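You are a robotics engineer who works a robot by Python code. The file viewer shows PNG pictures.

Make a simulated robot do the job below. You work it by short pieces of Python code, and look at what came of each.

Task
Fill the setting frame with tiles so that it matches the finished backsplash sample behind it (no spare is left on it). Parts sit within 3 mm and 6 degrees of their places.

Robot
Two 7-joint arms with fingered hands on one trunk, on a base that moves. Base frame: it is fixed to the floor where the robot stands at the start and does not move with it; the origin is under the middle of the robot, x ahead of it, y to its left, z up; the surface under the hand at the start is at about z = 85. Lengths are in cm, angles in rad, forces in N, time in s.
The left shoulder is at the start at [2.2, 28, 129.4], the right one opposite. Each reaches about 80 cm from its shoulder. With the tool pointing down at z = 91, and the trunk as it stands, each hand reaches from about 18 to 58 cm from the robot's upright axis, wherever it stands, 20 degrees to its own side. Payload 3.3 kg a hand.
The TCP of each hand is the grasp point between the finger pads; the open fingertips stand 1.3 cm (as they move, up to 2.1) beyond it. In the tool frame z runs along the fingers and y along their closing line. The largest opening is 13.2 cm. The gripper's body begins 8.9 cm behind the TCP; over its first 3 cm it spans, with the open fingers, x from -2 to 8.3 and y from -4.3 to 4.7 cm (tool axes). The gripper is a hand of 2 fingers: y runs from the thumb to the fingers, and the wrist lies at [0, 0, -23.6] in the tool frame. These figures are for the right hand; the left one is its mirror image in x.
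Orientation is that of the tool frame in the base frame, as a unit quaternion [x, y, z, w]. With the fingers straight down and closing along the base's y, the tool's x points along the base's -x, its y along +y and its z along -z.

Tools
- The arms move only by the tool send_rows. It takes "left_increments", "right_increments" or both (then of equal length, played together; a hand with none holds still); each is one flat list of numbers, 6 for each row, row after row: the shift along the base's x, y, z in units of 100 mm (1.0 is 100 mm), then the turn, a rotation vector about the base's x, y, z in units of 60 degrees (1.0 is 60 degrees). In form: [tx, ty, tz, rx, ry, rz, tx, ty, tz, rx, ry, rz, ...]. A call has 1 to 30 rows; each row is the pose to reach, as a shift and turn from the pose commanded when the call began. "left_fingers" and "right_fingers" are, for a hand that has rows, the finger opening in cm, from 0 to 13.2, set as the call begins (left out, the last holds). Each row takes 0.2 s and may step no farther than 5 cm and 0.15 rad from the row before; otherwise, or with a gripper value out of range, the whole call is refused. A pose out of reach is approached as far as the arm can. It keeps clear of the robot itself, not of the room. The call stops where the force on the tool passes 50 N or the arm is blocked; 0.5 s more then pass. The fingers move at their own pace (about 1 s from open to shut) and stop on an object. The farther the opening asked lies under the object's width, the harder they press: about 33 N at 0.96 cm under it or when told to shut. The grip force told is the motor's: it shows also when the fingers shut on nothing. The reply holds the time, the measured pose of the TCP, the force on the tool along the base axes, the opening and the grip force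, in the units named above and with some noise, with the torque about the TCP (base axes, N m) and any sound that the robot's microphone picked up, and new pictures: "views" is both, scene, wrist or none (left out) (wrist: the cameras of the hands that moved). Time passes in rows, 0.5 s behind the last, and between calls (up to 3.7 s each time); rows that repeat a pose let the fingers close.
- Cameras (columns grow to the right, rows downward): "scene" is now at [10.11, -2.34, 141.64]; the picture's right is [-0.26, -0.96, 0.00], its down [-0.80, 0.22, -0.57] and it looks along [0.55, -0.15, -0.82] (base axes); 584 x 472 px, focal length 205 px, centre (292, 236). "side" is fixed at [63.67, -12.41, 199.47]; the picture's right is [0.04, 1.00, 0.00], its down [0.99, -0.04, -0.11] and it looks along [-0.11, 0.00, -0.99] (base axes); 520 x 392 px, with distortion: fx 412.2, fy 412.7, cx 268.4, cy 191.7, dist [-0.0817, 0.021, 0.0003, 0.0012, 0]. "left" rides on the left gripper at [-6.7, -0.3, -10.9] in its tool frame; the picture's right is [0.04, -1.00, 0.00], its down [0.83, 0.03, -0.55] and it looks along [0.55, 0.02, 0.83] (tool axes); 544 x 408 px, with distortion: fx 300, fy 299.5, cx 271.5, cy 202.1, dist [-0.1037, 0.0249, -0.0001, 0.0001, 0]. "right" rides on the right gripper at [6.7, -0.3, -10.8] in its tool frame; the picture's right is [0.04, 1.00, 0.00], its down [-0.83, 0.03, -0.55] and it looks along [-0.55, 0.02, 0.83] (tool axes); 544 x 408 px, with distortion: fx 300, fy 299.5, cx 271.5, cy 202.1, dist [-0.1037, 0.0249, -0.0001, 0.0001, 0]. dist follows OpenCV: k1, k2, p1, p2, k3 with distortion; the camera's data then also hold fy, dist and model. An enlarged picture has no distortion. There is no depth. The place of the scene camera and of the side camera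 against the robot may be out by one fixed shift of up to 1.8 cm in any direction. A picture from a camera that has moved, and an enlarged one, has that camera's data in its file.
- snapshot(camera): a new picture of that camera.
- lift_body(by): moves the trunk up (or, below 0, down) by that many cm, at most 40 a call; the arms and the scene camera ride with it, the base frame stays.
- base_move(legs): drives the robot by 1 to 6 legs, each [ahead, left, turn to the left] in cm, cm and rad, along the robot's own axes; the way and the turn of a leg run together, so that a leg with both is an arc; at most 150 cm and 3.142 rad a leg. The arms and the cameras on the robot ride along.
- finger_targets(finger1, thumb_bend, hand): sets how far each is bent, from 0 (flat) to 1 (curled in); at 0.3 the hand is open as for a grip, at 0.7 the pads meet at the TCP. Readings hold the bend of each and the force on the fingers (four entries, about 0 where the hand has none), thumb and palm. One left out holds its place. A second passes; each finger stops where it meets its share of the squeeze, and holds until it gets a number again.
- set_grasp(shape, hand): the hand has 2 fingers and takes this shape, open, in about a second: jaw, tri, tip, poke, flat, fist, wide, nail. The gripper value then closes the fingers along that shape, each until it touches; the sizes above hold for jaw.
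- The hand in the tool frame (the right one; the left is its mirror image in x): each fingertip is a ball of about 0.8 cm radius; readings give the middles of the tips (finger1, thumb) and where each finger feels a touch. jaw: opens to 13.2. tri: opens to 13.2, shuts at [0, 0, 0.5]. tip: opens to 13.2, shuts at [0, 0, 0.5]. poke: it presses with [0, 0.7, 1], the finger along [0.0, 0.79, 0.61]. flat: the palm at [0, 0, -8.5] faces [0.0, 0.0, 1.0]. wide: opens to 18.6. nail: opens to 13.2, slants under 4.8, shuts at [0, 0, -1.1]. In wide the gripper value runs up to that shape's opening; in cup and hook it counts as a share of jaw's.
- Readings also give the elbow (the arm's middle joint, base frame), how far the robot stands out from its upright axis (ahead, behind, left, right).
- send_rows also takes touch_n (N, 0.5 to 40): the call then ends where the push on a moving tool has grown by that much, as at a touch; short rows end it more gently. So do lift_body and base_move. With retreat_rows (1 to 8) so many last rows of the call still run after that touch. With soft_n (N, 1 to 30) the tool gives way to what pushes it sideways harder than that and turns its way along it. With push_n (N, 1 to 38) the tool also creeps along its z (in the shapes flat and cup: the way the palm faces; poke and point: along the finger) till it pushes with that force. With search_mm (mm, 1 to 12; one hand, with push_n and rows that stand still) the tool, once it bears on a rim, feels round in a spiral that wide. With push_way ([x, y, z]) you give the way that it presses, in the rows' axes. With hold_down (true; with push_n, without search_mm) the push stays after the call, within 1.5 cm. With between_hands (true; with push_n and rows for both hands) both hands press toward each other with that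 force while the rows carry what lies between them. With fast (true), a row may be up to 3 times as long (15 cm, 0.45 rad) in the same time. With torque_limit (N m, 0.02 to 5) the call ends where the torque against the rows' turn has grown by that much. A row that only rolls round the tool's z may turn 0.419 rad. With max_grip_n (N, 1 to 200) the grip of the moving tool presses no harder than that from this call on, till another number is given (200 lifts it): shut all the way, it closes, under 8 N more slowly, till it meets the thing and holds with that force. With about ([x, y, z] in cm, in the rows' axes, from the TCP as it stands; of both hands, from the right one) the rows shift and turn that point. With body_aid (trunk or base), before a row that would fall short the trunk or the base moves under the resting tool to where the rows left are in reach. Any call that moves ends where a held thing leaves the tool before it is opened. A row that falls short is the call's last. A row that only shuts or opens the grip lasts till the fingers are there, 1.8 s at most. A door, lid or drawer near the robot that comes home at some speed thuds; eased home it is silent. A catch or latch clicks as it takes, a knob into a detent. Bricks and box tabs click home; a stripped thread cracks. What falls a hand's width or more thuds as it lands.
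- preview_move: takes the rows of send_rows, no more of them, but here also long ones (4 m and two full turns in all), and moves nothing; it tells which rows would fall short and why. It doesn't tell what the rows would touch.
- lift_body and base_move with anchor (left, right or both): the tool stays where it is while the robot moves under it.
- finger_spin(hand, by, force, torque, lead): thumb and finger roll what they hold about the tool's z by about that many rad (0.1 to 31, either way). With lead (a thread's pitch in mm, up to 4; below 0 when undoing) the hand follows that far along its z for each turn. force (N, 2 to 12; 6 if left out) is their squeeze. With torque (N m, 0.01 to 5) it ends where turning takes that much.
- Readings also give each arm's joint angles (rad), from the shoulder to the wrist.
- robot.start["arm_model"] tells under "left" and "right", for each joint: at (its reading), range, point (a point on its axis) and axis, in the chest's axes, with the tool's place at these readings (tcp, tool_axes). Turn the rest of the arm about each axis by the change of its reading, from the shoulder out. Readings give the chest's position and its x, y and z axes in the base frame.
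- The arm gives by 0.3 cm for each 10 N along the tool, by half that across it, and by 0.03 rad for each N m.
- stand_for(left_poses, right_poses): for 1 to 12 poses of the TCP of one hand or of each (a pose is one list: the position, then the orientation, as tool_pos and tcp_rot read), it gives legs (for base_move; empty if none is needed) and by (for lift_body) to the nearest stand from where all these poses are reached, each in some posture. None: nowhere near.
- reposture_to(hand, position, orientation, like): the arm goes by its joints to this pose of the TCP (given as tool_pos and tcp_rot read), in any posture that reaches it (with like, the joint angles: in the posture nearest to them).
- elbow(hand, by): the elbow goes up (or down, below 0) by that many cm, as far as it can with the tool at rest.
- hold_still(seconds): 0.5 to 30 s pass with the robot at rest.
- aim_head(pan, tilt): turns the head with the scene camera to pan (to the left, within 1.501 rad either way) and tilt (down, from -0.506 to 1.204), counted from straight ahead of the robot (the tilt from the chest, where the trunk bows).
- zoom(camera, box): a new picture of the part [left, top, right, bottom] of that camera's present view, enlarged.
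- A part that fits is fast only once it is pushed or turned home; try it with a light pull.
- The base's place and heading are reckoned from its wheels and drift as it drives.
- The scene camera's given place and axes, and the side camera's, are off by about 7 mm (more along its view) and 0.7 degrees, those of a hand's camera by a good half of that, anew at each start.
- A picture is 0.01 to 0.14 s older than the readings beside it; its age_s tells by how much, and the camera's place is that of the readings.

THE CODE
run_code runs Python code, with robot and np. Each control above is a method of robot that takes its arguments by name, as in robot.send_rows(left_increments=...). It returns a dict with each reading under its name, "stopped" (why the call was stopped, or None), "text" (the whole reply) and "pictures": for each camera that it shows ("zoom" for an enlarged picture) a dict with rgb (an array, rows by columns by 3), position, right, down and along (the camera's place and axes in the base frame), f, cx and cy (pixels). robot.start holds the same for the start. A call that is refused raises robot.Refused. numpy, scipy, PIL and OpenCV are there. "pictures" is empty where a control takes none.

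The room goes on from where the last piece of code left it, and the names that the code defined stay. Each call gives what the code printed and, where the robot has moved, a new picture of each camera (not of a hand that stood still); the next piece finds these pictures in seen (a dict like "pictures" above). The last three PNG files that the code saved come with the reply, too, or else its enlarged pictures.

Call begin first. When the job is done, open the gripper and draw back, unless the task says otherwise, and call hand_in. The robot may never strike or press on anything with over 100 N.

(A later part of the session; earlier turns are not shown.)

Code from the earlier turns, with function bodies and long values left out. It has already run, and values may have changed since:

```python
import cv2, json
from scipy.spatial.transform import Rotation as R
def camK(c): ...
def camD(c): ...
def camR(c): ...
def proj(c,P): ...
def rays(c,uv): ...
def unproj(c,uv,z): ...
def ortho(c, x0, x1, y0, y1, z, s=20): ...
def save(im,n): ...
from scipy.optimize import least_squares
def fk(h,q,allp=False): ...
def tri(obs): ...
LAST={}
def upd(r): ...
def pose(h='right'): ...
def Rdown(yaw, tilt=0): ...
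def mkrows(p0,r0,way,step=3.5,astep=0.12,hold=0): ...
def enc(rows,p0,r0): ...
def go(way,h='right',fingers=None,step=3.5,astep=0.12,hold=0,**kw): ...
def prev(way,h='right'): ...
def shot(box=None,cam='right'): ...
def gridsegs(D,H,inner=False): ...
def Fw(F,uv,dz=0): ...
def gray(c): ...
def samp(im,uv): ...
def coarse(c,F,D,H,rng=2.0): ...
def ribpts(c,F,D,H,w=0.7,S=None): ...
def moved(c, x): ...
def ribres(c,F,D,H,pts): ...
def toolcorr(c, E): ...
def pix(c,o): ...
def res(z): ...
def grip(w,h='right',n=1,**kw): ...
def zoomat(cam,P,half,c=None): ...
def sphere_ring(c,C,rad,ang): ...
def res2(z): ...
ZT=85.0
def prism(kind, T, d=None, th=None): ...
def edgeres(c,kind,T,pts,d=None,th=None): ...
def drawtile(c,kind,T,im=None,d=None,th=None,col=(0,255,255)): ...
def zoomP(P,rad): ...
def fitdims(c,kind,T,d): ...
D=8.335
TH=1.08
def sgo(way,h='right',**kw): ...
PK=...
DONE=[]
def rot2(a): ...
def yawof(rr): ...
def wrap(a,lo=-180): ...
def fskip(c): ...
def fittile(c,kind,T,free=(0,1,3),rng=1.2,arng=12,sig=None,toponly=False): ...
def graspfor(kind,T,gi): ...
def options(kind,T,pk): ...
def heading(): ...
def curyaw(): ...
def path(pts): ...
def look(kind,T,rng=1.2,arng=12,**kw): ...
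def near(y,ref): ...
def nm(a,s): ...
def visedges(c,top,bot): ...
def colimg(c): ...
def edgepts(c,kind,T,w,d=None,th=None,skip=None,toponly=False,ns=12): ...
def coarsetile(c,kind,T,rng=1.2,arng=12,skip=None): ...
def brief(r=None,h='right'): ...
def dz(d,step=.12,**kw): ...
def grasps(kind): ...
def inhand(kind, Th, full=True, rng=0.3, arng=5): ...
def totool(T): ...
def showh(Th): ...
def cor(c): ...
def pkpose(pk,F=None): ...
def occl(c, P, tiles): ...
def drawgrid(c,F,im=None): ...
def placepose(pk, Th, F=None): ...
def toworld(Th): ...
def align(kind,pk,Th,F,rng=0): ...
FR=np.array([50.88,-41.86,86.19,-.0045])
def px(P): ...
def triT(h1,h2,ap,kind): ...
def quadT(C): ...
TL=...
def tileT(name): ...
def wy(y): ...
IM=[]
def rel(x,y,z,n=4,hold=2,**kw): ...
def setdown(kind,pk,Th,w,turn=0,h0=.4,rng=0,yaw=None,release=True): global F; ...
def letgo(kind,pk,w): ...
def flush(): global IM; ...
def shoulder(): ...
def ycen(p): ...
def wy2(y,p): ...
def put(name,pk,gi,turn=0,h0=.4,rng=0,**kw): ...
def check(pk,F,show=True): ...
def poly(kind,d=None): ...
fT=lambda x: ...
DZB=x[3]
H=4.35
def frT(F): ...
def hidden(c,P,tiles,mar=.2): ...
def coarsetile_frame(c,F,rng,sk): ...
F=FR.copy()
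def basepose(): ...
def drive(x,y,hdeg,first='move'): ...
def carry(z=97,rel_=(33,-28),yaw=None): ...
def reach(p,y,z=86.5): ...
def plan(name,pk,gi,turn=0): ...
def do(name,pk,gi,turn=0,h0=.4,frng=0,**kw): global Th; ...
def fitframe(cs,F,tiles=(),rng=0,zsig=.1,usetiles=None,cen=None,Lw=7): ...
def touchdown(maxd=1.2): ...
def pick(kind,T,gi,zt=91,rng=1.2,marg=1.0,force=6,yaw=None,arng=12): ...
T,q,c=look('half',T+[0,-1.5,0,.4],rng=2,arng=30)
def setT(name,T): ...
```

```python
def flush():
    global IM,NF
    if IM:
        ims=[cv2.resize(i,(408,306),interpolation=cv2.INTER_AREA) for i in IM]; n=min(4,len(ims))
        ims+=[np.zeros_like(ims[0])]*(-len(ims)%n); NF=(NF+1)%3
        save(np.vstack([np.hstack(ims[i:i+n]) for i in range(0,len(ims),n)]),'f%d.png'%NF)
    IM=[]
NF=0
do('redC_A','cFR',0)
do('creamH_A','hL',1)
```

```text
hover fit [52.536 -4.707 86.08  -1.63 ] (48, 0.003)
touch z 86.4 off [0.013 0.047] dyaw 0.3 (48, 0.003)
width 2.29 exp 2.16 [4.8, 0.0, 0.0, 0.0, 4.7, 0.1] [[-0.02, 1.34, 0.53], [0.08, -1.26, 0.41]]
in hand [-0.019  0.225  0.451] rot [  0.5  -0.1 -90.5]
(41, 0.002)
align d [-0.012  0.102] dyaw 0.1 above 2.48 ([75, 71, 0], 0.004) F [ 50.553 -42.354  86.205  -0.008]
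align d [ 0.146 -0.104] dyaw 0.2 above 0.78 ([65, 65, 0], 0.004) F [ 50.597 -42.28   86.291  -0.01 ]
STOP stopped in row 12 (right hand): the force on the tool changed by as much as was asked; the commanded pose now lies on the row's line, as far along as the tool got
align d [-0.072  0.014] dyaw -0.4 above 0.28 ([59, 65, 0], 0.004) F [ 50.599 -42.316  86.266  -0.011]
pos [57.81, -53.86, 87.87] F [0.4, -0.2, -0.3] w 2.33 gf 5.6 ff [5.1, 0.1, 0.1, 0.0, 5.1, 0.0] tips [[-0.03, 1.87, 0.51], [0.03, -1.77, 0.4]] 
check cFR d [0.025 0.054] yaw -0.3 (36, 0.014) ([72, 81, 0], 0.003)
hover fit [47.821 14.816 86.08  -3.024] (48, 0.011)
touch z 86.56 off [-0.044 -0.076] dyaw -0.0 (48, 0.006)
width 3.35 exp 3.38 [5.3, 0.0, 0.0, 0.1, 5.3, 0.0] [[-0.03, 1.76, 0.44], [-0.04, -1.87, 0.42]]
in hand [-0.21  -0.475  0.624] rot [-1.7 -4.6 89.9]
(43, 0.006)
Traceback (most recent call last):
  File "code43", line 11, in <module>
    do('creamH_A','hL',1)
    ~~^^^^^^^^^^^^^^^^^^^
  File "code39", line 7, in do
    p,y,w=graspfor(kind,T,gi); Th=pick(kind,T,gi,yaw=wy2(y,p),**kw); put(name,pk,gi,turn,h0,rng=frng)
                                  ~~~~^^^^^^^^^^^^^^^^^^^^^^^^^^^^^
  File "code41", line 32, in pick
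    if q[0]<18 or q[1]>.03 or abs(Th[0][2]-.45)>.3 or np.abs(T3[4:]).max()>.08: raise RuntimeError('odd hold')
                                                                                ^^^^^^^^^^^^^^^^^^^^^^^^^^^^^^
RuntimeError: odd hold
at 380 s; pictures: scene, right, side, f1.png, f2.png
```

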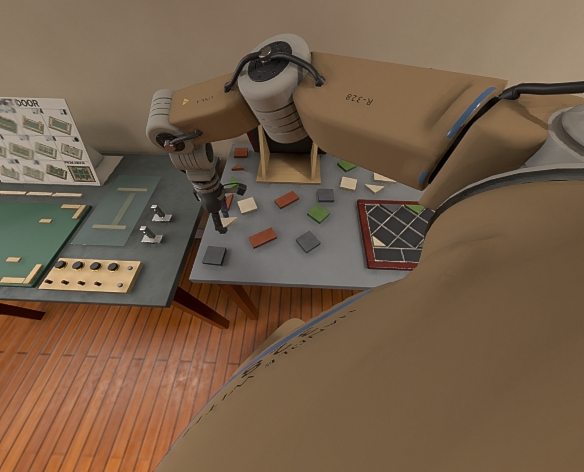

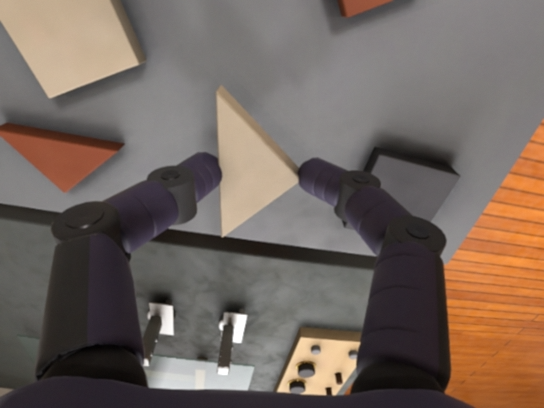

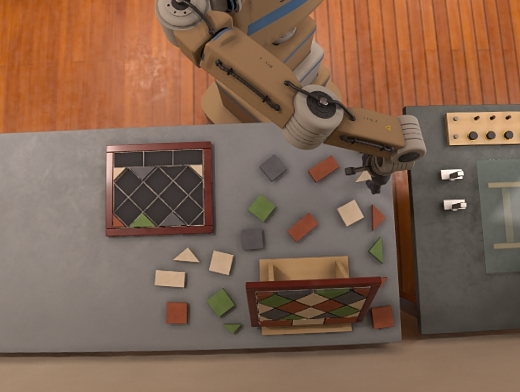

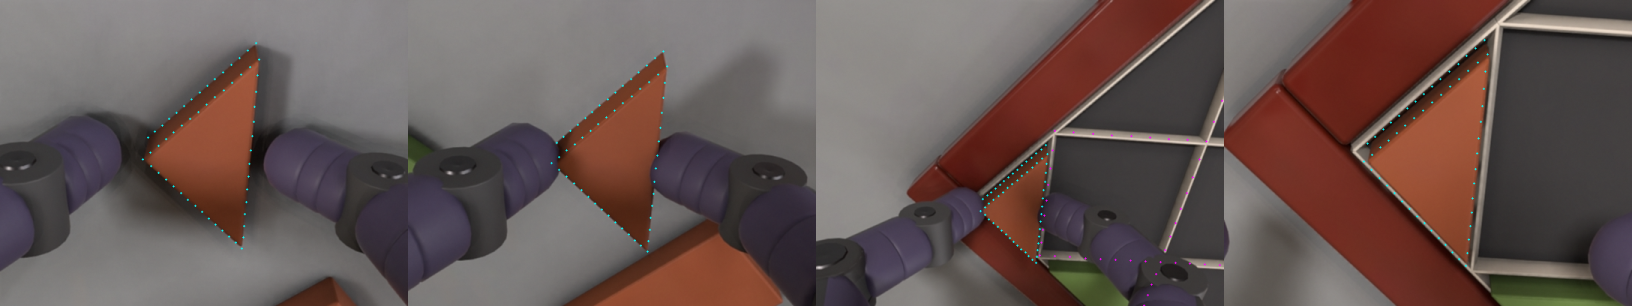

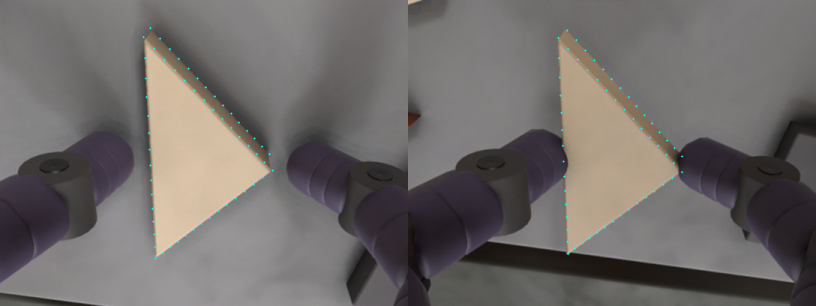

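```python
kind='half'
Th0=(np.array([0,-.33,.45]),R.from_quat([0,1,0,0]).inv()*R.from_euler('z',90,degrees=True))
T=toworld(Th0); c=zoomP(T[:3]-[0,0,.4],4.2)
ims=[]
for fr,sg in (((0,1,3),None),((0,1,2,3),None),(range(6),[9,9,.05,9,.02,.02]),(range(6),[9,9,.25,9,.1,.1])):
    T2,q=fittile(c,kind,T,free=fr,rng=.3,arng=2.5,sig=sg); showh(totool(T2)); print(q)
    pts=edgepts(c,kind,T2,4,skip=fskip(c)); rr=edgeres(c,kind,T2,pts)
    for key in np.unique(pts[:,:3],axis=0): m=(pts[:,:3]==key).all(1); print('  ',key,rr[m][[0,-1]],end='')
    print(); ims.append(drawtile(c,kind,T2))
save(np.hstack([c['rgb'],ims[0],ims[3]]),'a.png')
```

```text
in hand [-0.129 -0.434  0.449] rot [-0.   0.  89.1]
(43, 0.006)
   [0. 0. 1.] [-0.008 -0.004]   [0. 1. 2.] [-0.   -0.03]   [0. 2. 0.] [-0.007 -0.006]   [1. 0. 1.] [-0.009  0.004]
in hand [-0.17  -0.428  0.532] rot [-0.   0.  89.2]
(44, 0.004)
   [0. 0. 1.] [-0.008  0.001]   [0. 1. 2.] [ 0.02  -0.009]   [0. 2. 0.] [-0.002  0.002]   [1. 0. 1.] [-0.008  0.009]
in hand [-0.153 -0.432  0.488] rot [ 0.3 -0.3 89.2]
(43, 0.005)
   [0. 0. 1.] [-0.071  0.005]   [0. 1. 2.] [ 0.008 -0.018]   [0. 2. 0.] [ 0.001 -0.009]   [1. 0. 1.] [-0.01   0.005]
in hand [-0.218 -0.474  0.627] rot [-1.3 -4.8 90. ]
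(43, 0.008)
   [0. 0. 1.] [-0.014  0.021]   [0. 1. 2.] [-0.007  0.008]   [0. 2. 0.] [ 0.009 -0.011]   [1. 0. 1.] [ 0.011 -0.009]
at 380 s; pictures: a.png
```

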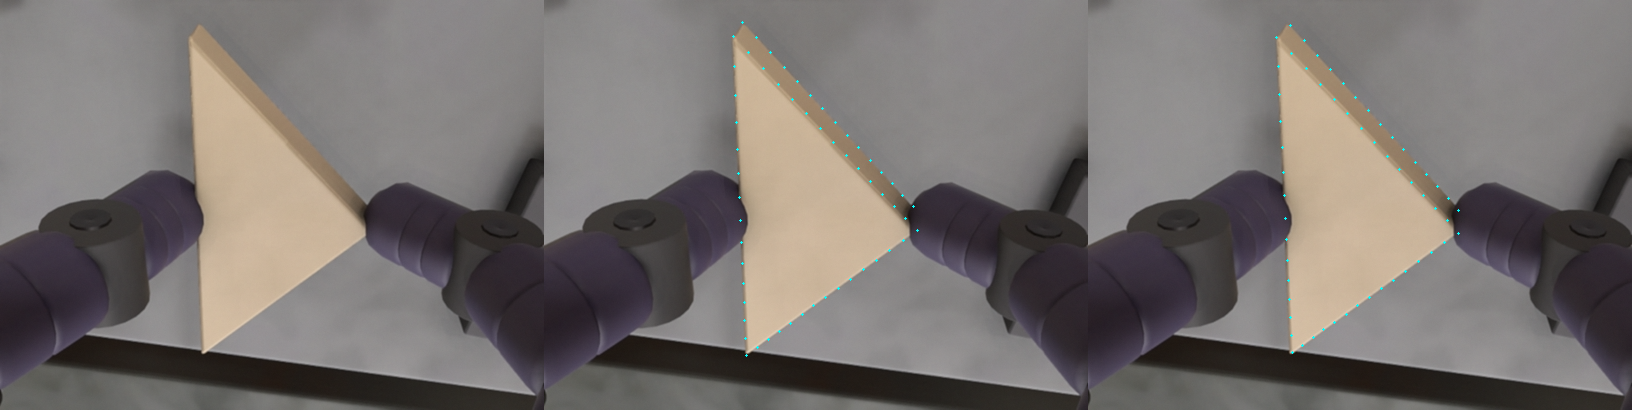

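```python
def inhand(kind,Th,full=True,rng=.3,arng=5):
    T=toworld((np.array([Th[0][0],Th[0][1],.45]),Th[1]))
    T,q,c=look(kind,T,rng=rng,arng=arng,free=range(6),sig=[9,9,.04,9,.015,.015])
    return T,q,c,totool(T)
T,q,c,Th=inhand('half',Th0); showh(Th); print(q)
try: put('creamH_A','hL',1)
finally: flush()
T=tileT('creamH_B'); p,y,w=graspfor('half',T,1); y=wy2(y,p)
sgo(path([([*p,92],y),([*p,90],y)]),fingers=w+1,hold=3)
T,q,c=look('half',T); print(T,q)
Tr,q,c=look('rect',tileT('creamR')); print(Tr,q); save(drawtile(c,'rect',Tr),'a.png')
```

```text
in hand [-0.145 -0.429  0.482] rot [ 0.2 -0.1 89.2]
(43, 0.004)
align d [0.069 0.464] dyaw -0.4 above 2.43 ([76, 65, 0], 0.005) F [ 50.57  -42.151  86.201  -0.018]
align d [ 0.019 -0.238] dyaw -0.5 above 0.71 ([53, 65, 0], 0.004) F [ 50.44  -42.182  86.212  -0.021]
STOP stopped in row 13 (right hand): the force on the tool changed by as much as was asked; the commanded pose now lies on the row's line, as far along as the tool got
align d [-0.019 -0.05 ] dyaw 0.1 above 0.37 ([52, 66, 0], 0.005) F [ 50.513 -42.243  86.219  -0.022]
pos [50.91, -31.85, 87.94] F [0.1, 0.3, -0.4] w 3.36 gf 2.8 ff [2.6, 0.0, 0.0, 0.0, 2.7, 0.0] tips [[0.0, 2.43, 0.55], [0.05, -2.51, 0.44]] 
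check hL d [0.018 0.057] yaw 0.4 (36, 0.018) ([98, 83, 0], 0.008)
[ 67.154 -34.681  86.08    3.009] (48, 0.002)
[ 73.161 -39.54   86.08   -3.256] (47, 0.006)
at 399 s; pictures: scene, right, side, f0.png, a.png
```

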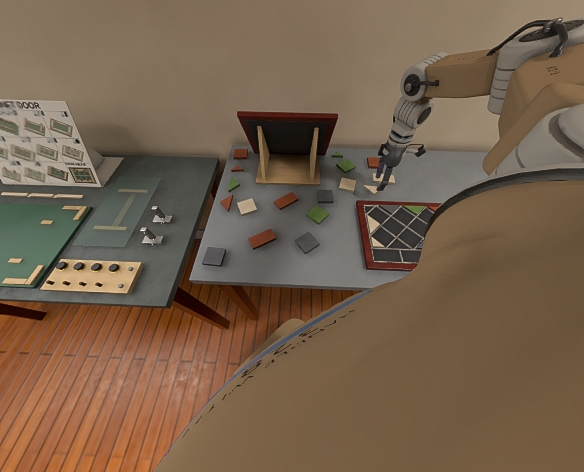

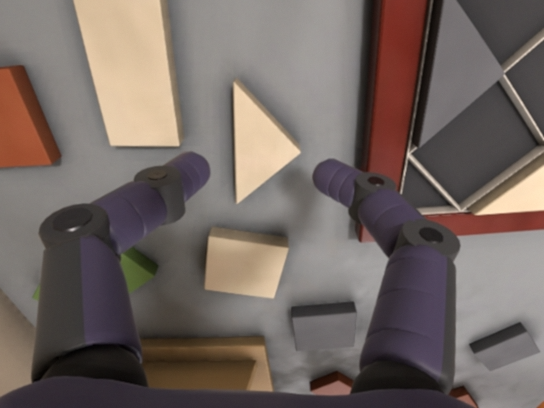

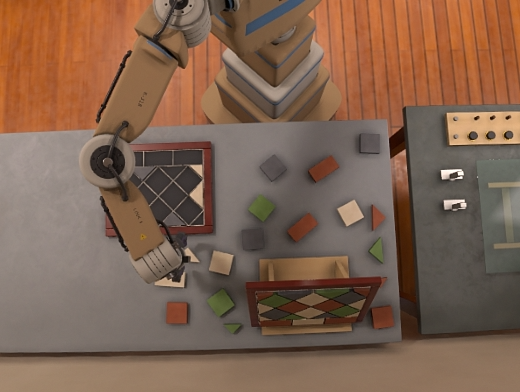

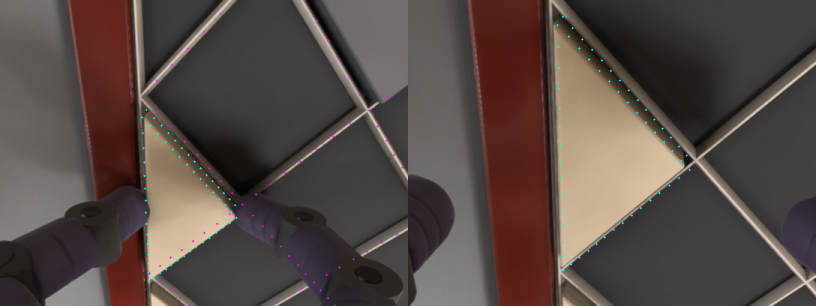

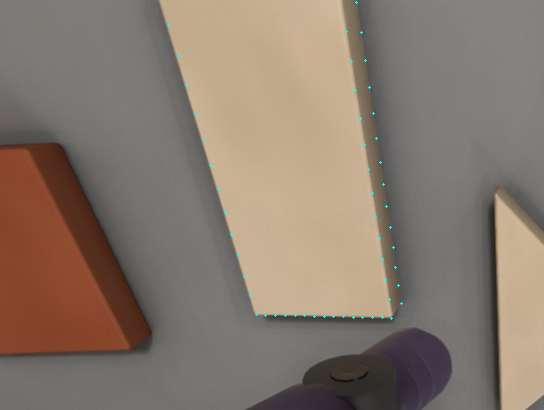

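```python
setT('creamH_B',T); setT('creamR',Tr)
do('creamH_B','hR',1,marg=.8)
print(LAST['right_joint angles'],LAST['right_elbow'],shoulder())
```

```text
hover fit [ 66.967 -34.774  86.08    3.009] (48, 0.003)
touch z 86.47 off [0.051 0.125] dyaw -0.2 (48, 0.002)
width 3.38 exp 3.38 [5.3, 0.0, 0.1, 0.1, 5.4, 0.0] [[0.14, 1.8, 0.49], [-0.03, -1.95, 0.43]]
Traceback (most recent call last):
  File "code46", line 3, in <module>
    do('creamH_B','hR',1,marg=.8)
    ~~^^^^^^^^^^^^^^^^^^^^^^^^^^^
  File "code39", line 7, in do
    p,y,w=graspfor(kind,T,gi); Th=pick(kind,T,gi,yaw=wy2(y,p),**kw); put(name,pk,gi,turn,h0,rng=frng)
                                  ~~~~^^^^^^^^^^^^^^^^^^^^^^^^^^^^^
  File "code41", line 30, in pick
    if r['stopped'] or abs(r['right_gripper_width']-(w-.25))>.45: raise RuntimeError('grip lost? %s %s'%(r['stopped'],r['right_gripper_width']))
                                                                  ^^^^^^^^^^^^^^^^^^^^^^^^^^^^^^^^^^^^^^^^^^^^^^^^^^^^^^^^^^^^^^^^^^^^^^^^^^^^^^
RuntimeError: grip lost? stopped in row 4 (right hand): the held thing left the tool; the commanded pose is now the measured one 1.64
at 408 s; pictures: scene, right, side, f1.png
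```

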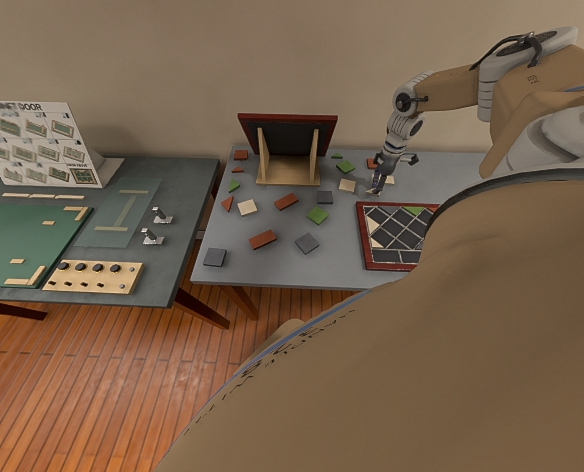

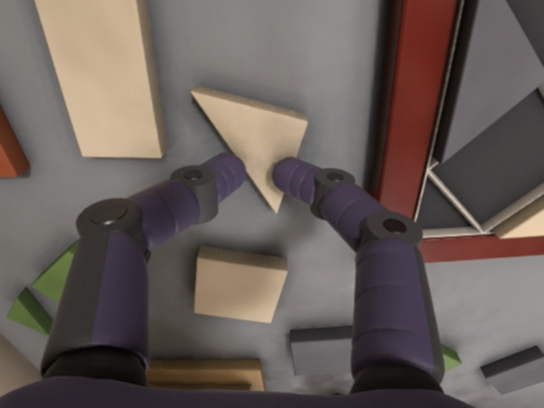

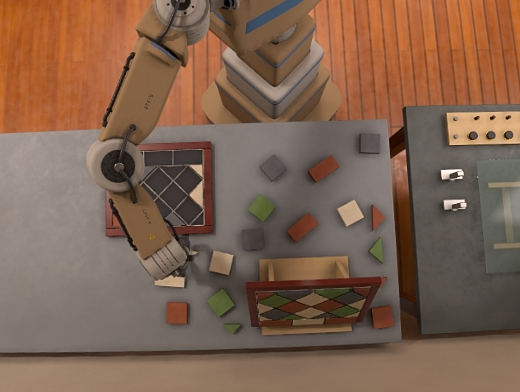

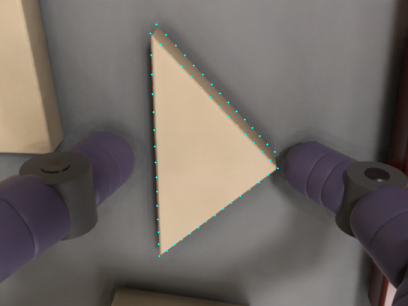

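```python
src='''
def pick(kind,T,gi,zt=91,rng=1.2,marg=1.0,force=6,yaw=None,arng=12):
    def aim(T):
        p,y1,w=graspfor(kind,T,gi); return p+BIAS*Rdown(y1).apply([1,0,0])[:2],y1,w
    p,y,w=aim(T); y=wy(y) if yaw is None else near(y,yaw); p0=pose()[0]; zz=max(zt,min(p0[2],96))
    sgo(path([([p0[0],p0[1],max(p0[2],zt)],curyaw()),([*p,zz],y),([*p,91],y)]),fingers=min(13,w+3.5),hold=3)
    T1,q,c=look(kind,T,rng=rng,arng=arng); print('hover fit',T1,q)
    if q[0]<24 or q[1]>.03: IM.append(drawtile(c,kind,T1)[:408]); raise RuntimeError('poor fit')
    p,y1,w=aim(T1); y=near(y1,y)
    sgo(path([([*p,88.2],y)]),hold=3,fingers=w+marg,step=1.5)
    T2,q,c=look(kind,T1,rng=.3,arng=2.5)
    if q[0]<18 or q[1]>.03 or np.linalg.norm(T2[:2]-T1[:2])>.45: IM.append(drawtile(c,kind,T2)[:408]); raise RuntimeError('poor low fit')
    p,y1,w=aim(T2); y=near(y1,y)
    go(path([([*p,87.9],y),([*p,86.95],y)]),step=.4,hold=1)
    tolx=.05 if kind in('half','cor') else .1
    for att in range(6):
        r=touchdown(); zt_=pose()[0][2]
        if not r['stopped'] or zt_>86.8: rel(0,0,2); raise RuntimeError('odd touch %s'%zt_)
        T2[2]=zt_-.43; T2,q,c=look(kind,T2,rng=.3,arng=0)
        p,y1,w=aim(T2); y=near(y1,y); d=pose()[1].inv().apply(np.r_[p-pose()[0][:2],0])
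        print('touch z',zt_,'off',d[:2],'dyaw %.1f'%(y-curyaw()),q)
        if abs(d[0])<tolx and abs(d[1])<.2 and abs(y-curyaw())<1.2: break
        p0=pose()[0]; p=p0[:2]+.85*(p-p0[:2]); go(path([(p0+[0,0,.25],curyaw()),([*p,p0[2]+.25],y)]),step=.3,hold=2)
    IM.append(drawtile(c,kind,T2)[:408])
    Th=totool(T2)
    r=grip(0,n=3,max_grip_n=force); print('width',r['right_gripper_width'],'exp',round(w-.25,2),r['right_finger forces'],r.get('right_touch'))
    if abs(r['right_gripper_width']-(w-.25))>.4: grip(w+1.5,n=2); raise RuntimeError('bad width')
    r=rel(0,0,1,n=5,hold=0)
    if not r['stopped']: r=rel(0,0,2.5,n=3,hold=2)
    if r['stopped'] or abs(r['right_gripper_width']-(w-.25))>.45: raise RuntimeError('grip lost? %s %s'%(r['stopped'],r['right_gripper_width']))
    T3,q,c,Th=inhand(kind,Th,rng=.4); showh(Th); print(q,r.get('right_touch')); IM.append(drawtile(c,kind,T3)[:408])
    if q[0]<18 or q[1]>.03 or abs(Th[0][2]-.45)>.3 or np.abs(T3[4:]).max()>.08: raise RuntimeError('odd hold')
    return Th
'''
exec(src); BIAS=.08
grip(4.6,n=2); rel(0,0,4); grip(8,n=2)
T=tileT('creamH_B')
T,q,c=look('half',T+[0,-1.,0,.6],rng=2,arng=30); print(T,q); im=drawtile(c,'half',T); setT('creamH_B',T)
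def fingerroom(name,gi,marg=1.0,others=None):
    kind=TL[name][0]; p,y,w=graspfor(kind,tileT(name),gi); a=Rdown(y).apply([0,1,0])[:2]; out=[]
    for s in(1,-1):
        best=(99,'')
        for off in(.8,1.1):
            f=p+s*a*((w+marg)/2+off)
            for k in list(TL)+['frame']:
                if k==name: continue
                V=(prism('frame',frT(F)) if k=='frame' else prism(TL[k][0],tileT(k)))[0][:,:2].astype(np.float32)
                best=min(best,(round(-cv2.pointPolygonTest(V,(float(f[0]),float(f[1])),True)-.8,2),k))
        out.append(best)
    return out
print(fingerroom('creamH_B',1,.8)); save(im,'a.png')
```

```text
[ 66.268 -35.744  86.08    3.587] (48, 0.007)
[(1.03, 'frame'), (2.04, 'creamR')]
at 413 s; pictures: scene, right, side, a.png
```

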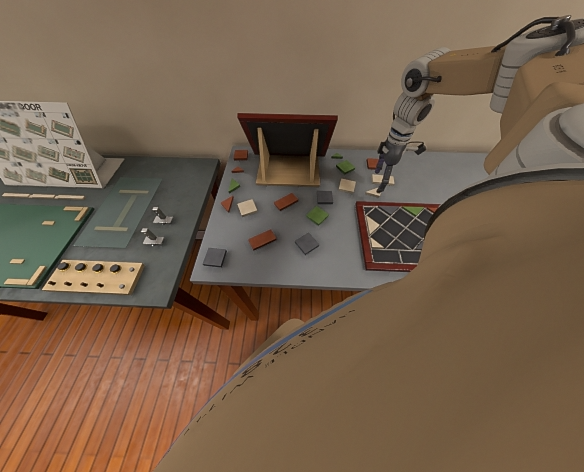

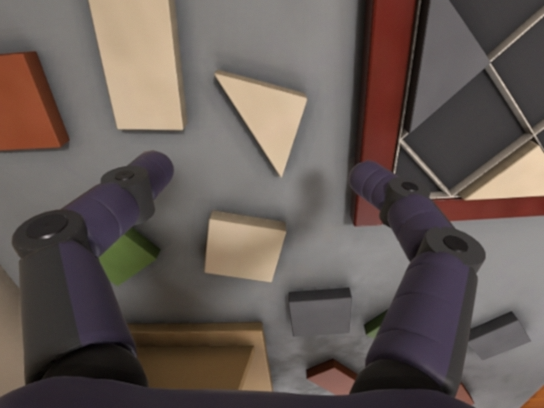

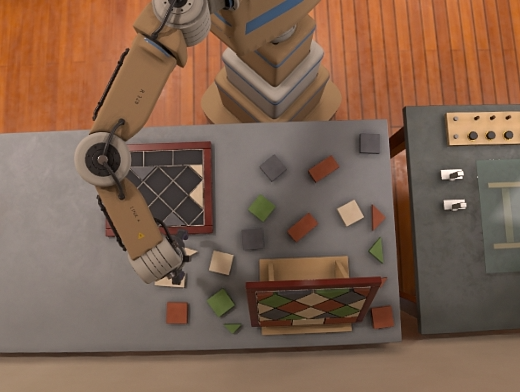

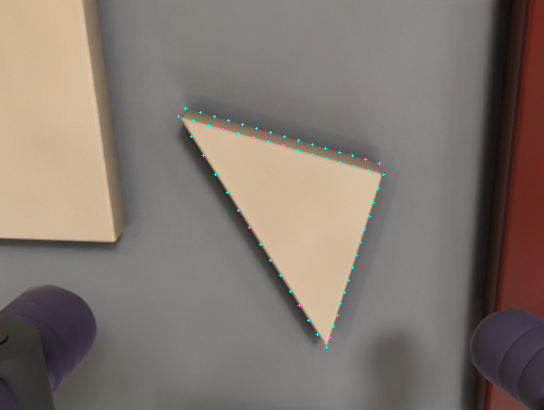

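```python
do('creamH_B','hR',1,marg=.9)
```

```text
hover fit [ 66.34  -35.786  86.08    3.585] (48, 0.004)
touch z 86.42 off [0.036 0.083] dyaw 0.1 (48, 0.006)
width 3.33 exp 3.38 [4.7, 0.1, 0.0, 0.0, 5.4, 0.0] [[0.02, 1.9, 0.57], [0.0, -1.92, 0.67]]
in hand [-0.046 -0.289  0.467] rot [ 0.4  0.3 90.1]
(44, 0.004) [[0.05, 1.86, 0.48], [-0.05, -1.71, 0.49]]
align d [-0.152 -0.138] dyaw 0.0 above 2.60 ([56, 61, 0], 0.004) F [ 50.525 -42.393  86.132  -0.011]
align d [ 0.109 -0.078] dyaw 0.6 above 0.89 ([36, 59, 0], 0.003) F [ 50.448 -42.232  86.268  -0.01 ]
STOP stopped in row 11 (right hand): the force on the tool changed by as much as was asked; the commanded pose now lies on the row's line, as far along as the tool got
align d [-0.013  0.035] dyaw 0.1 above 0.41 ([34, 56, 0], 0.003) F [ 50.474 -42.409  86.246  -0.011]
pos [50.33, -52.93, 87.99] F [0.3, 0.3, -0.8] w 3.29 gf 5.3 ff [4.9, 0.1, 0.1, 0.1, 4.8, 0.1] tips [[0.03, 2.47, 0.61], [0.06, -2.47, 0.53]] 
check hR d [0.007 0.027] yaw 0.0 (36, 0.013) ([55, 76, 0], 0.003)
at 437 s; pictures: scene, right, side, f2.png
```

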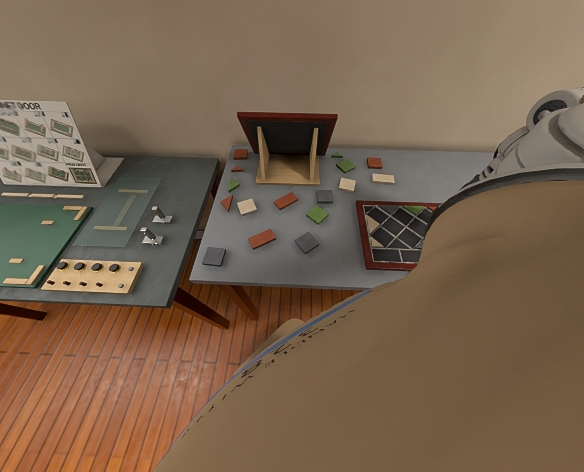

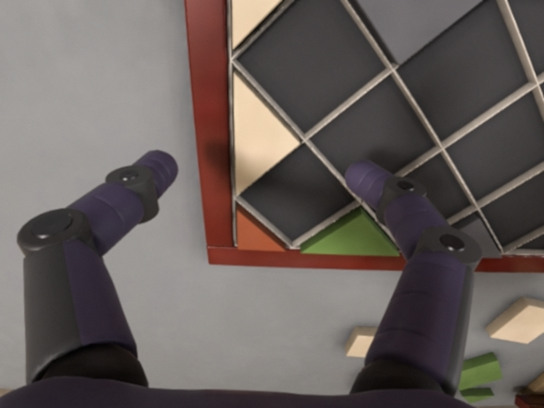

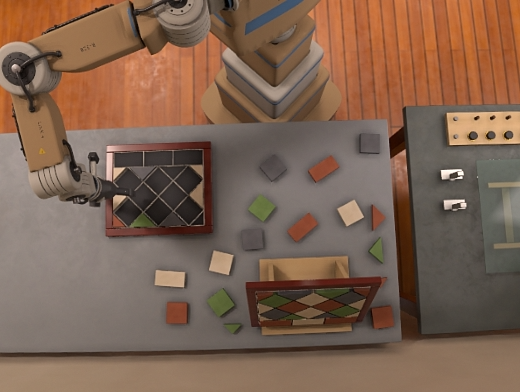

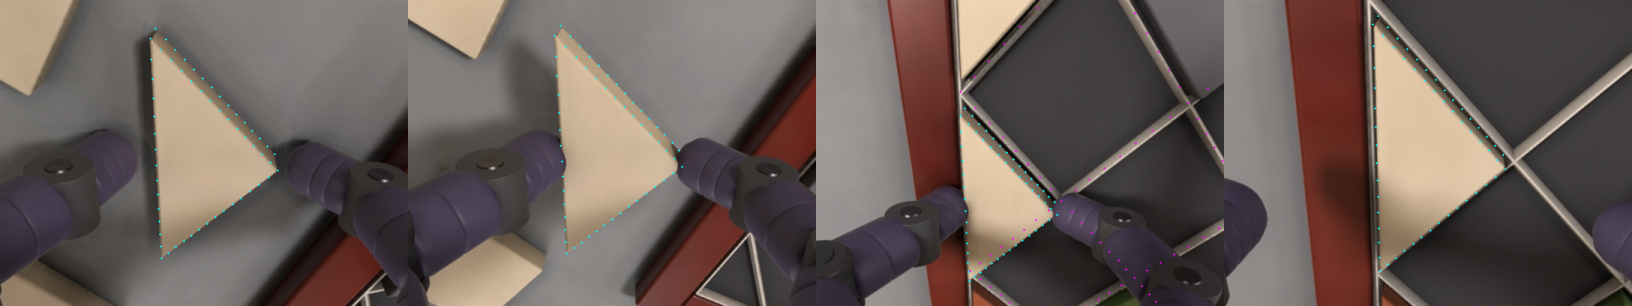

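```python
p0=pose()[0]
sgo([(p0+[0,0,6],Rdown(0)),([48,-20,103],Rdown(20)),([54,14,103],Rdown(10,-20))],hold=3,fingers=13.2)
A1=cor(shot()); A1z=zoomP([78,16,88],12); save(A1z['rgb'],'a.png')
S1=shot([330,255,416,345],'side'); save(S1['rgb'],'b.png')
SC1=zoomat('scene',[78,0,95],75); save(SC1['rgb'],'c.png')
print(LAST['right_joint angles'],LAST['right_elbow'])
```

```text
Traceback (most recent call last):
  File "code49", line 3, in <module>
    sgo([(p0+[0,0,6],Rdown(0)),([48,-20,103],Rdown(20)),([54,14,103],Rdown(10,-20))],hold=3,fingers=13.2)
    ~~~^^^^^^^^^^^^^^^^^^^^^^^^^^^^^^^^^^^^^^^^^^^^^^^^^^^^^^^^^^^^^^^^^^^^^^^^^^^^^^^^^^^^^^^^^^^^^^^^^^
  File "code18", line 4, in sgo
    if 'every row is in reach' not in tx: raise RuntimeError(tx)
                                          ^^^^^^^^^^^^^^^^^^^^^^
RuntimeError: right hand would fall short: row 3 (row 3: joint 1, 2 at its end (1 is at the shoulder); short by 13.1 cm and 0.14 rad; another posture of the arm reaches the last pose; with body_aid the robot looks for a place from which the rows are in reach)
right fingertips at the last pose, as now bent (base frame): [[53.3, 18.7, 102.5], [55.0, 9.6, 102.5]]
at 437 s; pictures: scene, side
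```

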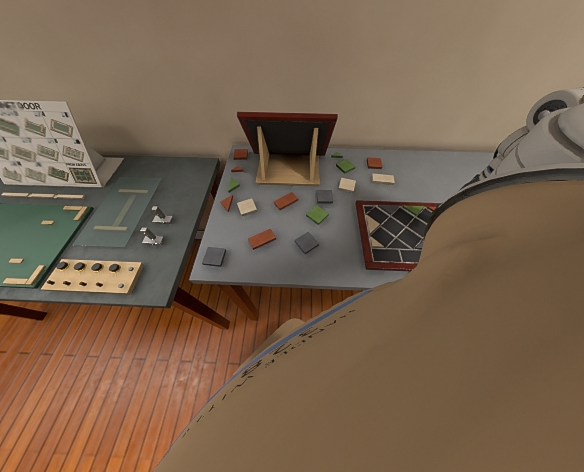

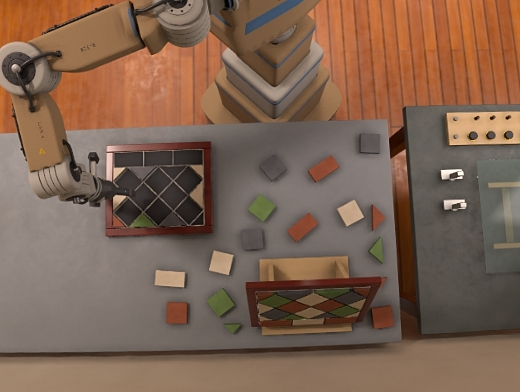

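```python
carry(z=100,rel_=(14,-46),yaw=-45)
print(pose()[0],LAST['right_joint angles'])
drive(0,12,90,first='turn')
upd(robot.aim_head(pan=-1.3,tilt=.75))
print(pose()[0],curyaw(),shoulder(),LAST['right_joint angles'],LAST['right_elbow'])
```

```text
[ 44.39 -30.43  99.91] [-0.372, 2.55, -0.843, 2.517, -0.063, -0.061, 1.374]
base [-0.21, 12.08, 1.552] None [38.7, 30.3, 58.2, 53.4]
[46.11 25.96 99.82] 44.30484485015903 [ 27.839  13.714 130.074] [-0.374, 2.55, -0.841, 2.515, -0.063, -0.059, 1.375] [45.97, 24.23, 150.67]
at 446 s; pictures: scene, right, left, side
```

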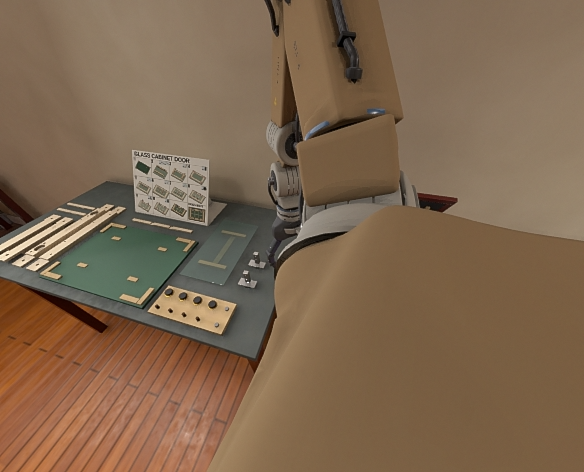

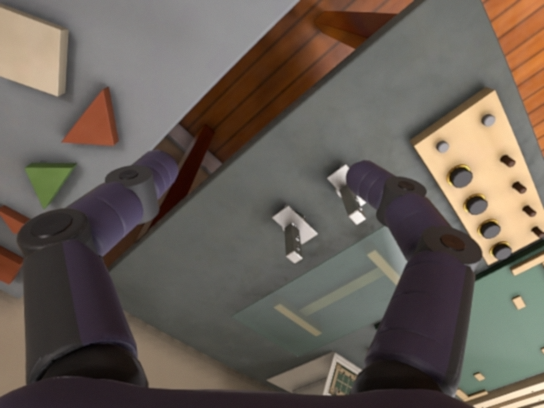

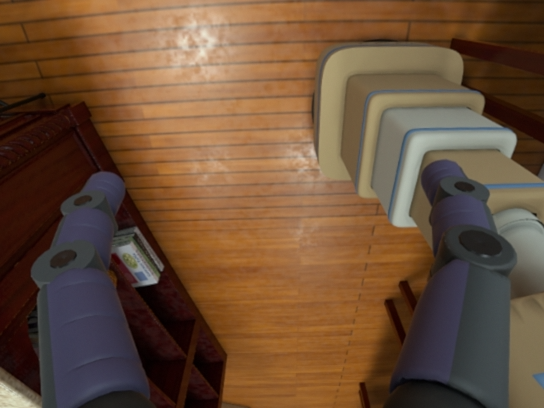

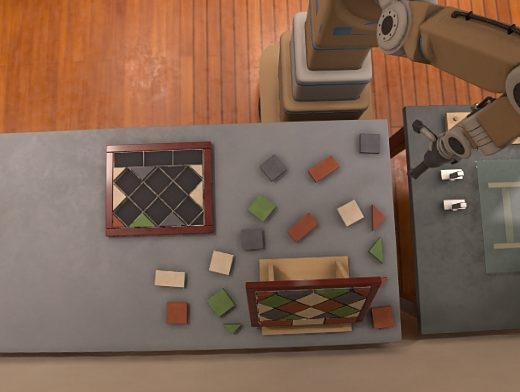

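```python
sgo([([58,22,100],Rdown(0,-5))],hold=3,fingers=13.2)
A1=cor(shot()); A1z=zoomP([79,16,87],11); save(A1z['rgb'],'a.png')
S1=shot([330,255,416,345],'side'); save(S1['rgb'],'b.png')
print(LAST['right_joint angles'],LAST['right_elbow'])
```

```text
[-0.007, 2.379, -1.157, 2.231, -0.29, 0.091, 1.812] [50.09, 14.72, 149.33]
at 448 s; pictures: scene, right, side, a.png, b.png
```

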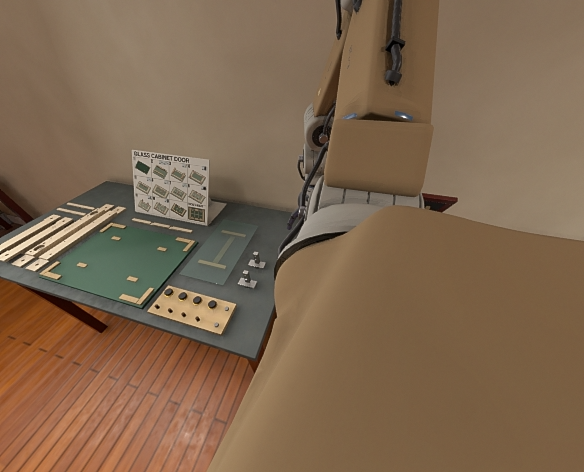

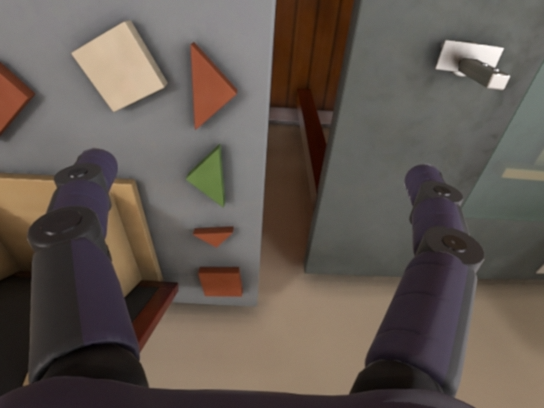

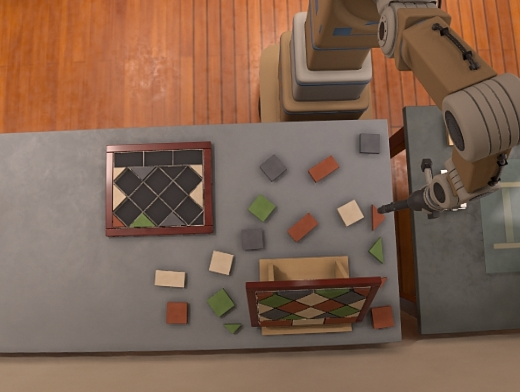

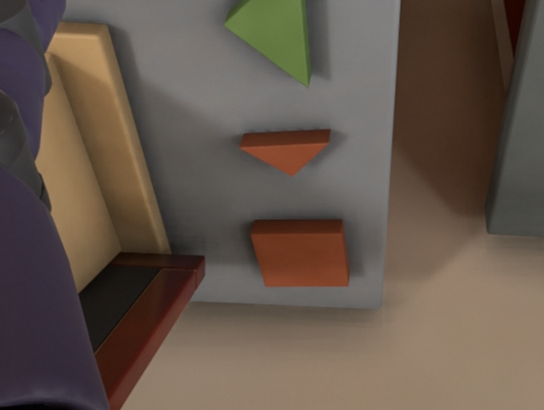

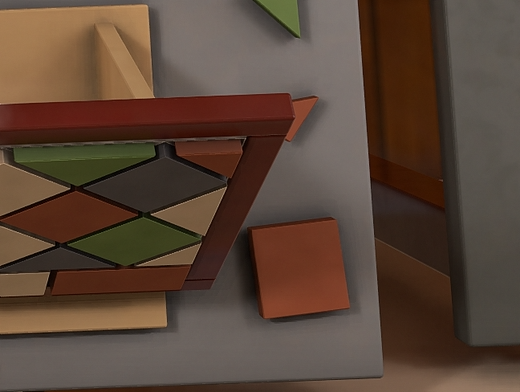

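```python
c=cor(shot())
P=unproj(A1z,[(240,149),(330,141),(292,176)],ZT+TH); print(P)
m=(P[0]+P[1])/2; d=P[1]-P[0]; Tc=np.r_[m[:2]+[1.0,0],ZT+TH,np.arctan2(d[1],d[0])-np.pi/2]
Tc,q,c1=look('cor',Tc); print('corner',Tc,q)
Ts,q,c2=look('sq',tileT('redS_B'),rng=2); print('square',Ts,q,TL['redS_B'][1])
Tg,q,c3=look('half',tileT('greenH_B'),rng=2); print('green',Tg,q,TL['greenH_B'][1])
save(np.hstack([drawtile(c1,'cor',Tc)[:408],drawtile(c2,'sq',Ts)[:408],drawtile(c3,'half',Tg)[:408]]),'a.png')
sq_side=unproj(S1,[(252,228),(337,222),(350,307),(262,318)],ZT+TH).mean(0); print('side sq',sq_side)
S1s=dict(S1); S1s['position']=S1['position']+np.r_[Ts[:2]-sq_side[:2],0]
print('bottom corner',tri([(S1s,(211,289)),(A1z,(204,259))]),unproj(A1z,[(204,259)],86.5),unproj(S1s,[(211,289)],86.5))
for zz in (109,110,111): print(zz,unproj(S1s,[(291,93),(295,115),(288,135)],zz))
print('easel',unproj(A1z,[(105,25),(168,250)],86))
```

```text
[[76.19  13.858 86.08 ]
 [75.345 18.652 86.08 ]
 [78.16  16.466 86.08 ]]
corner [76.798 16.312 86.08   0.121] (48, 0.002)
square [85.999 16.504 86.08  -3.078] (60, 0.007) [86.225 18.05  86.08  -3.079]
green [68.173 16.183 86.08  -1.561] (48, 0.012) [68.071 17.278 86.08  -1.557]
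side sq [86.288 17.681 86.08 ]
bottom corner [86.907 10.517 85.736] [[85.497 10.625 86.5  ]] [[86.938 10.677 86.5  ]]
109 [[ 72.687  10.574 109.   ]
 [ 73.799  10.7   109.   ]
 [ 74.785  10.272 109.   ]]
110 [[ 72.585  10.307 110.   ]
 [ 73.683  10.432 110.   ]
 [ 74.658  10.009 110.   ]]
111 [[ 72.482  10.041 111.   ]
 [ 73.568  10.164 111.   ]
 [ 74.532   9.745 111.   ]]
easel [[68.523  8.641 86.   ]
 [85.403  8.305 86.   ]]
at 448 s; pictures: a.png
```

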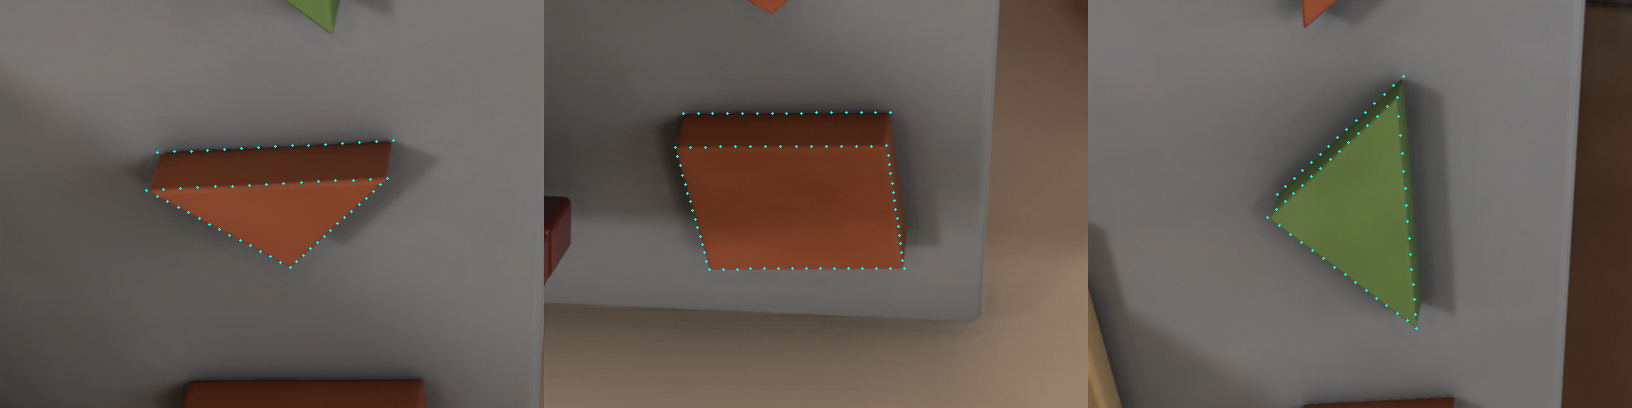

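```python
TILT=0
def path(pts):
    p0=pose()[0]; y0=curyaw(); way=[]
    for p,y in pts:
        p=np.array(p,float); n=int(abs(y-y0)//90+1)
        way+=[(p0+(p-p0)*i/n,Rdown(y0+(y-y0)*i/n,TILT)) for i in range(1,n+1)]; p0,y0=p,y
    return way
def placepose(pk,Th,F=None):
    G=pkpose(pk,F); ty=(Rdown(0,TILT)*Th[1]).as_euler('xyz')[2]; y=np.degrees(G[3]-ty)
    off=Rdown(y,TILT).apply(Th[0]); return G[:2]-off[:2],wrap(y,-100),G[2]-off[2]
def inhand(kind,Th,full=True,rng=.3,arng=5):
    T=toworld(Th); T[2]=pose()[0][2]-.45; T[4:]=0
    T,q,c=look(kind,T,rng=rng,arng=arng,free=range(6),sig=[9,9,.04,9,.015,.015])
    return T,q,c,totool(T)
def showh(Th): print('in hand',Th[0],'rot',(Rdown(0,TILT)*Th[1]).as_euler('xyz',degrees=True).round(1))
def curyaw():
    y=yawof(pose()[1]); ch=np.array(LAST['chest axes']); q=np.array(LAST['right_joint angles']); q0=q.copy(); q0[6]=0
    y0=yawof(R.from_matrix(ch.T@fk('right',q0)[1])); y0=near(y0,ycen(pose()[0]))
    return near(y,y0-np.degrees(q[6]))
exec(src.replace("return p+BIAS*Rdown(y1).apply([1,0,0])[:2],y1,w","return p+Rdown(y1,TILT).apply([BIAS,0,-.5])[:2],y1,w"))
SAMP=dict(y1=10.8,y0=-19.2,bot=np.array([86.0,86.3]),top=np.array([73.5,109.2]))
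def sdist(P):
    a,b=SAMP['bot'],SAMP['top']; d=(b-a)/np.linalg.norm(b-a); n=np.array([-d[1],d[0]]); q=P[:,[0,2]]-(a+b)/2
    e=np.stack([np.abs(q@d)-np.linalg.norm(b-a)/2-.3,np.abs(q@n)-1.4,np.abs(P[:,1]-(SAMP['y0']+SAMP['y1'])/2)-(SAMP['y1']-SAMP['y0'])/2],1)
    return np.linalg.norm(np.maximum(e,0),axis=1)
def clear(verbose=True):
    T,A_,pts=fk('right',LAST['right_joint angles'],True); ch=np.array(LAST['chest axes']).T; Wp=pts@ch.T+LAST['chest position']; tp,tr=pose(); out={}
    seg=lambda a,b:a+(b-a)*np.linspace(0,1,12)[:,None]; tl=lambda v:tp+tr.apply(v); hw=LAST['right_gripper_width']/2
    out['upper']=sdist(seg(Wp[1],Wp[3])).min()-6.5; out['fore']=sdist(np.vstack([seg(Wp[3],Wp[4]),seg(Wp[4],Wp[5])])).min()-6
    out['wrist']=sdist(seg(Wp[5],tl([0,0,-18]))).min()-5.5; out['hand']=sdist(seg(tl([0,0,-18]),tl([0,0,-11]))).min()-5
    out['cam']=sdist(seg(tl([3,0,-14]),tl([6.7,0,-11]))).min()-2.5
    out['fing']=min(sdist(np.vstack([seg(tl([0,s*(hw+.8),.5]),tl([0,s*(4.4+.3*hw+.4),-4.2])),seg(tl([0,s*(4.8+.3*hw),-4.2]),tl([0,s*3,-9]))])).min() for s in(1,-1))-1.3
    if verbose: print('clear',{k:round(v,1) for k,v in out.items()},'J',LAST['right_joint angles'])
    return min(out.values())
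print(curyaw()); clear()
TILT=-10
p,y,w=graspfor('half',Tg,0); y=near(y,curyaw())
for pp in ([62,18,94],[65,17,92],[p[0]+.1,p[1],91]):
    sgo(path([(pp,y)]),fingers=w+3.5,hold=1); 
    if clear()<3: break
```

```text
-0.10416142501188119
clear {'upper': np.float64(38.7), 'fore': np.float64(18.7), 'wrist': np.float64(15.9), 'hand': np.float64(13.9), 'cam': np.float64(19.5), 'fing': np.float64(14.4)} J [-0.007, 2.379, -1.157, 2.231, -0.29, 0.091, 1.812]
clear {'upper': np.float64(33.2), 'fore': np.float64(12.0), 'wrist': np.float64(9.8), 'hand': np.float64(9.5), 'cam': np.float64(14.6), 'fing': np.float64(12.4)} J [-0.002, 2.159, -1.349, 2.1, -0.192, -0.105, 1.656]
clear {'upper': np.float64(30.7), 'fore': np.float64(8.3), 'wrist': np.float64(6.5), 'hand': np.float64(6.7), 'cam': np.float64(11.9), 'fing': np.float64(10.6)} J [0.007, 2.077, -1.429, 1.955, -0.124, -0.052, 1.599]
clear {'upper': np.float64(28.8), 'fore': np.float64(4.8), 'wrist': np.float64(3.1), 'hand': np.float64(3.5), 'cam': np.float64(8.9), 'fing': np.float64(7.8)} J [0.005, 2.016, -1.454, 1.784, -0.108, 0.058, 1.576]
at 452 s; pictures: scene, right, side
```

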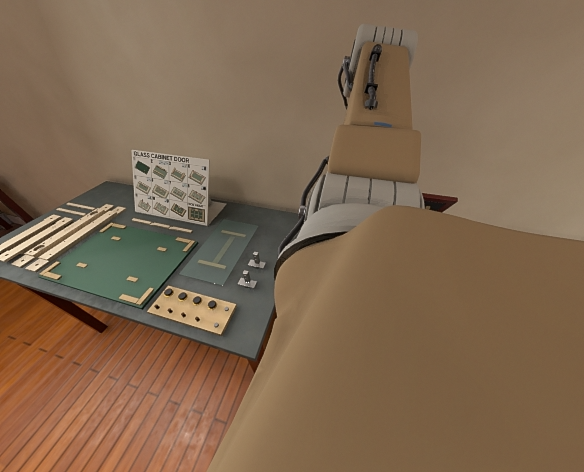

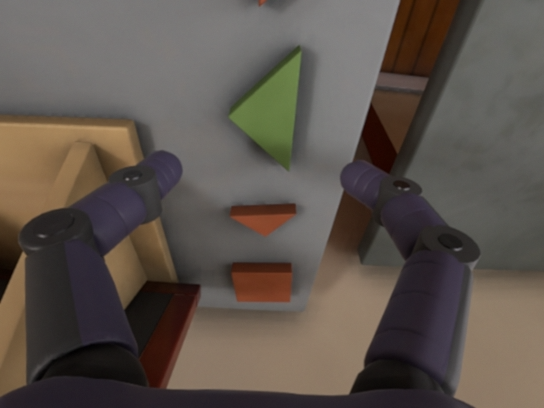

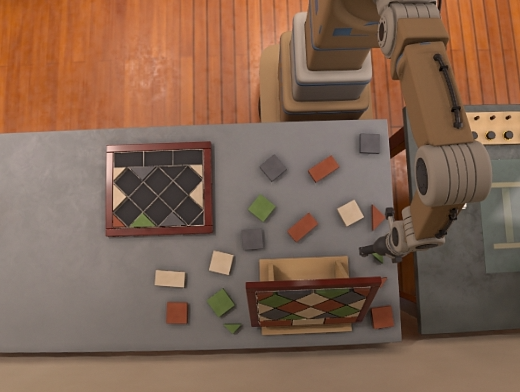

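```python
try:
    Th=pick('half',Tg,0,yaw=0); clear()
    p0=pose()[0]; sgo(path([([50,16,92],curyaw())]),step=2,hold=1); brief()
finally: flush()
```

```text
hover fit [68.222 16.149 86.08  -1.561] (48, 0.005)
touch z 86.41 off [ 0.077 -0.07 ] dyaw -0.3 (48, 0.006)
touch z 86.52 off [-0.08  -0.033] dyaw 0.2 (48, 0.008)
touch z 86.44 off [0.046 0.014] dyaw 0.1 (48, 0.007)
width 3.33 exp 3.38 [2.9, 0.0, 0.2, 0.1, 3.6, 0.1] [[0.08, 1.91, 0.54], [0.03, -1.87, 0.55]]
in hand [-0.101  0.32   0.516] rot [  0.1  -0.2 -89.4]
(44, 0.005) [[-0.05, 1.95, 0.51], [-0.16, -1.84, 0.46]]
clear {'upper': np.float64(28.0), 'fore': np.float64(4.3), 'wrist': np.float64(3.1), 'hand': np.float64(3.6), 'cam': np.float64(9.4), 'fing': np.float64(8.5)} J [0.012, 1.988, -1.478, 1.778, -0.086, 0.037, 1.569]
pos [49.85, 16.2, 92.17] F [-0.2, -0.1, -0.9] w 3.31 gf 3.1 ff [2.8, 0.0, 0.0, 0.0, 2.8, 0.0] tips [[-0.01, 2.5, 0.48], [-0.04, -2.57, 0.46]]
at 469 s; pictures: scene, right, side, f0.png
```

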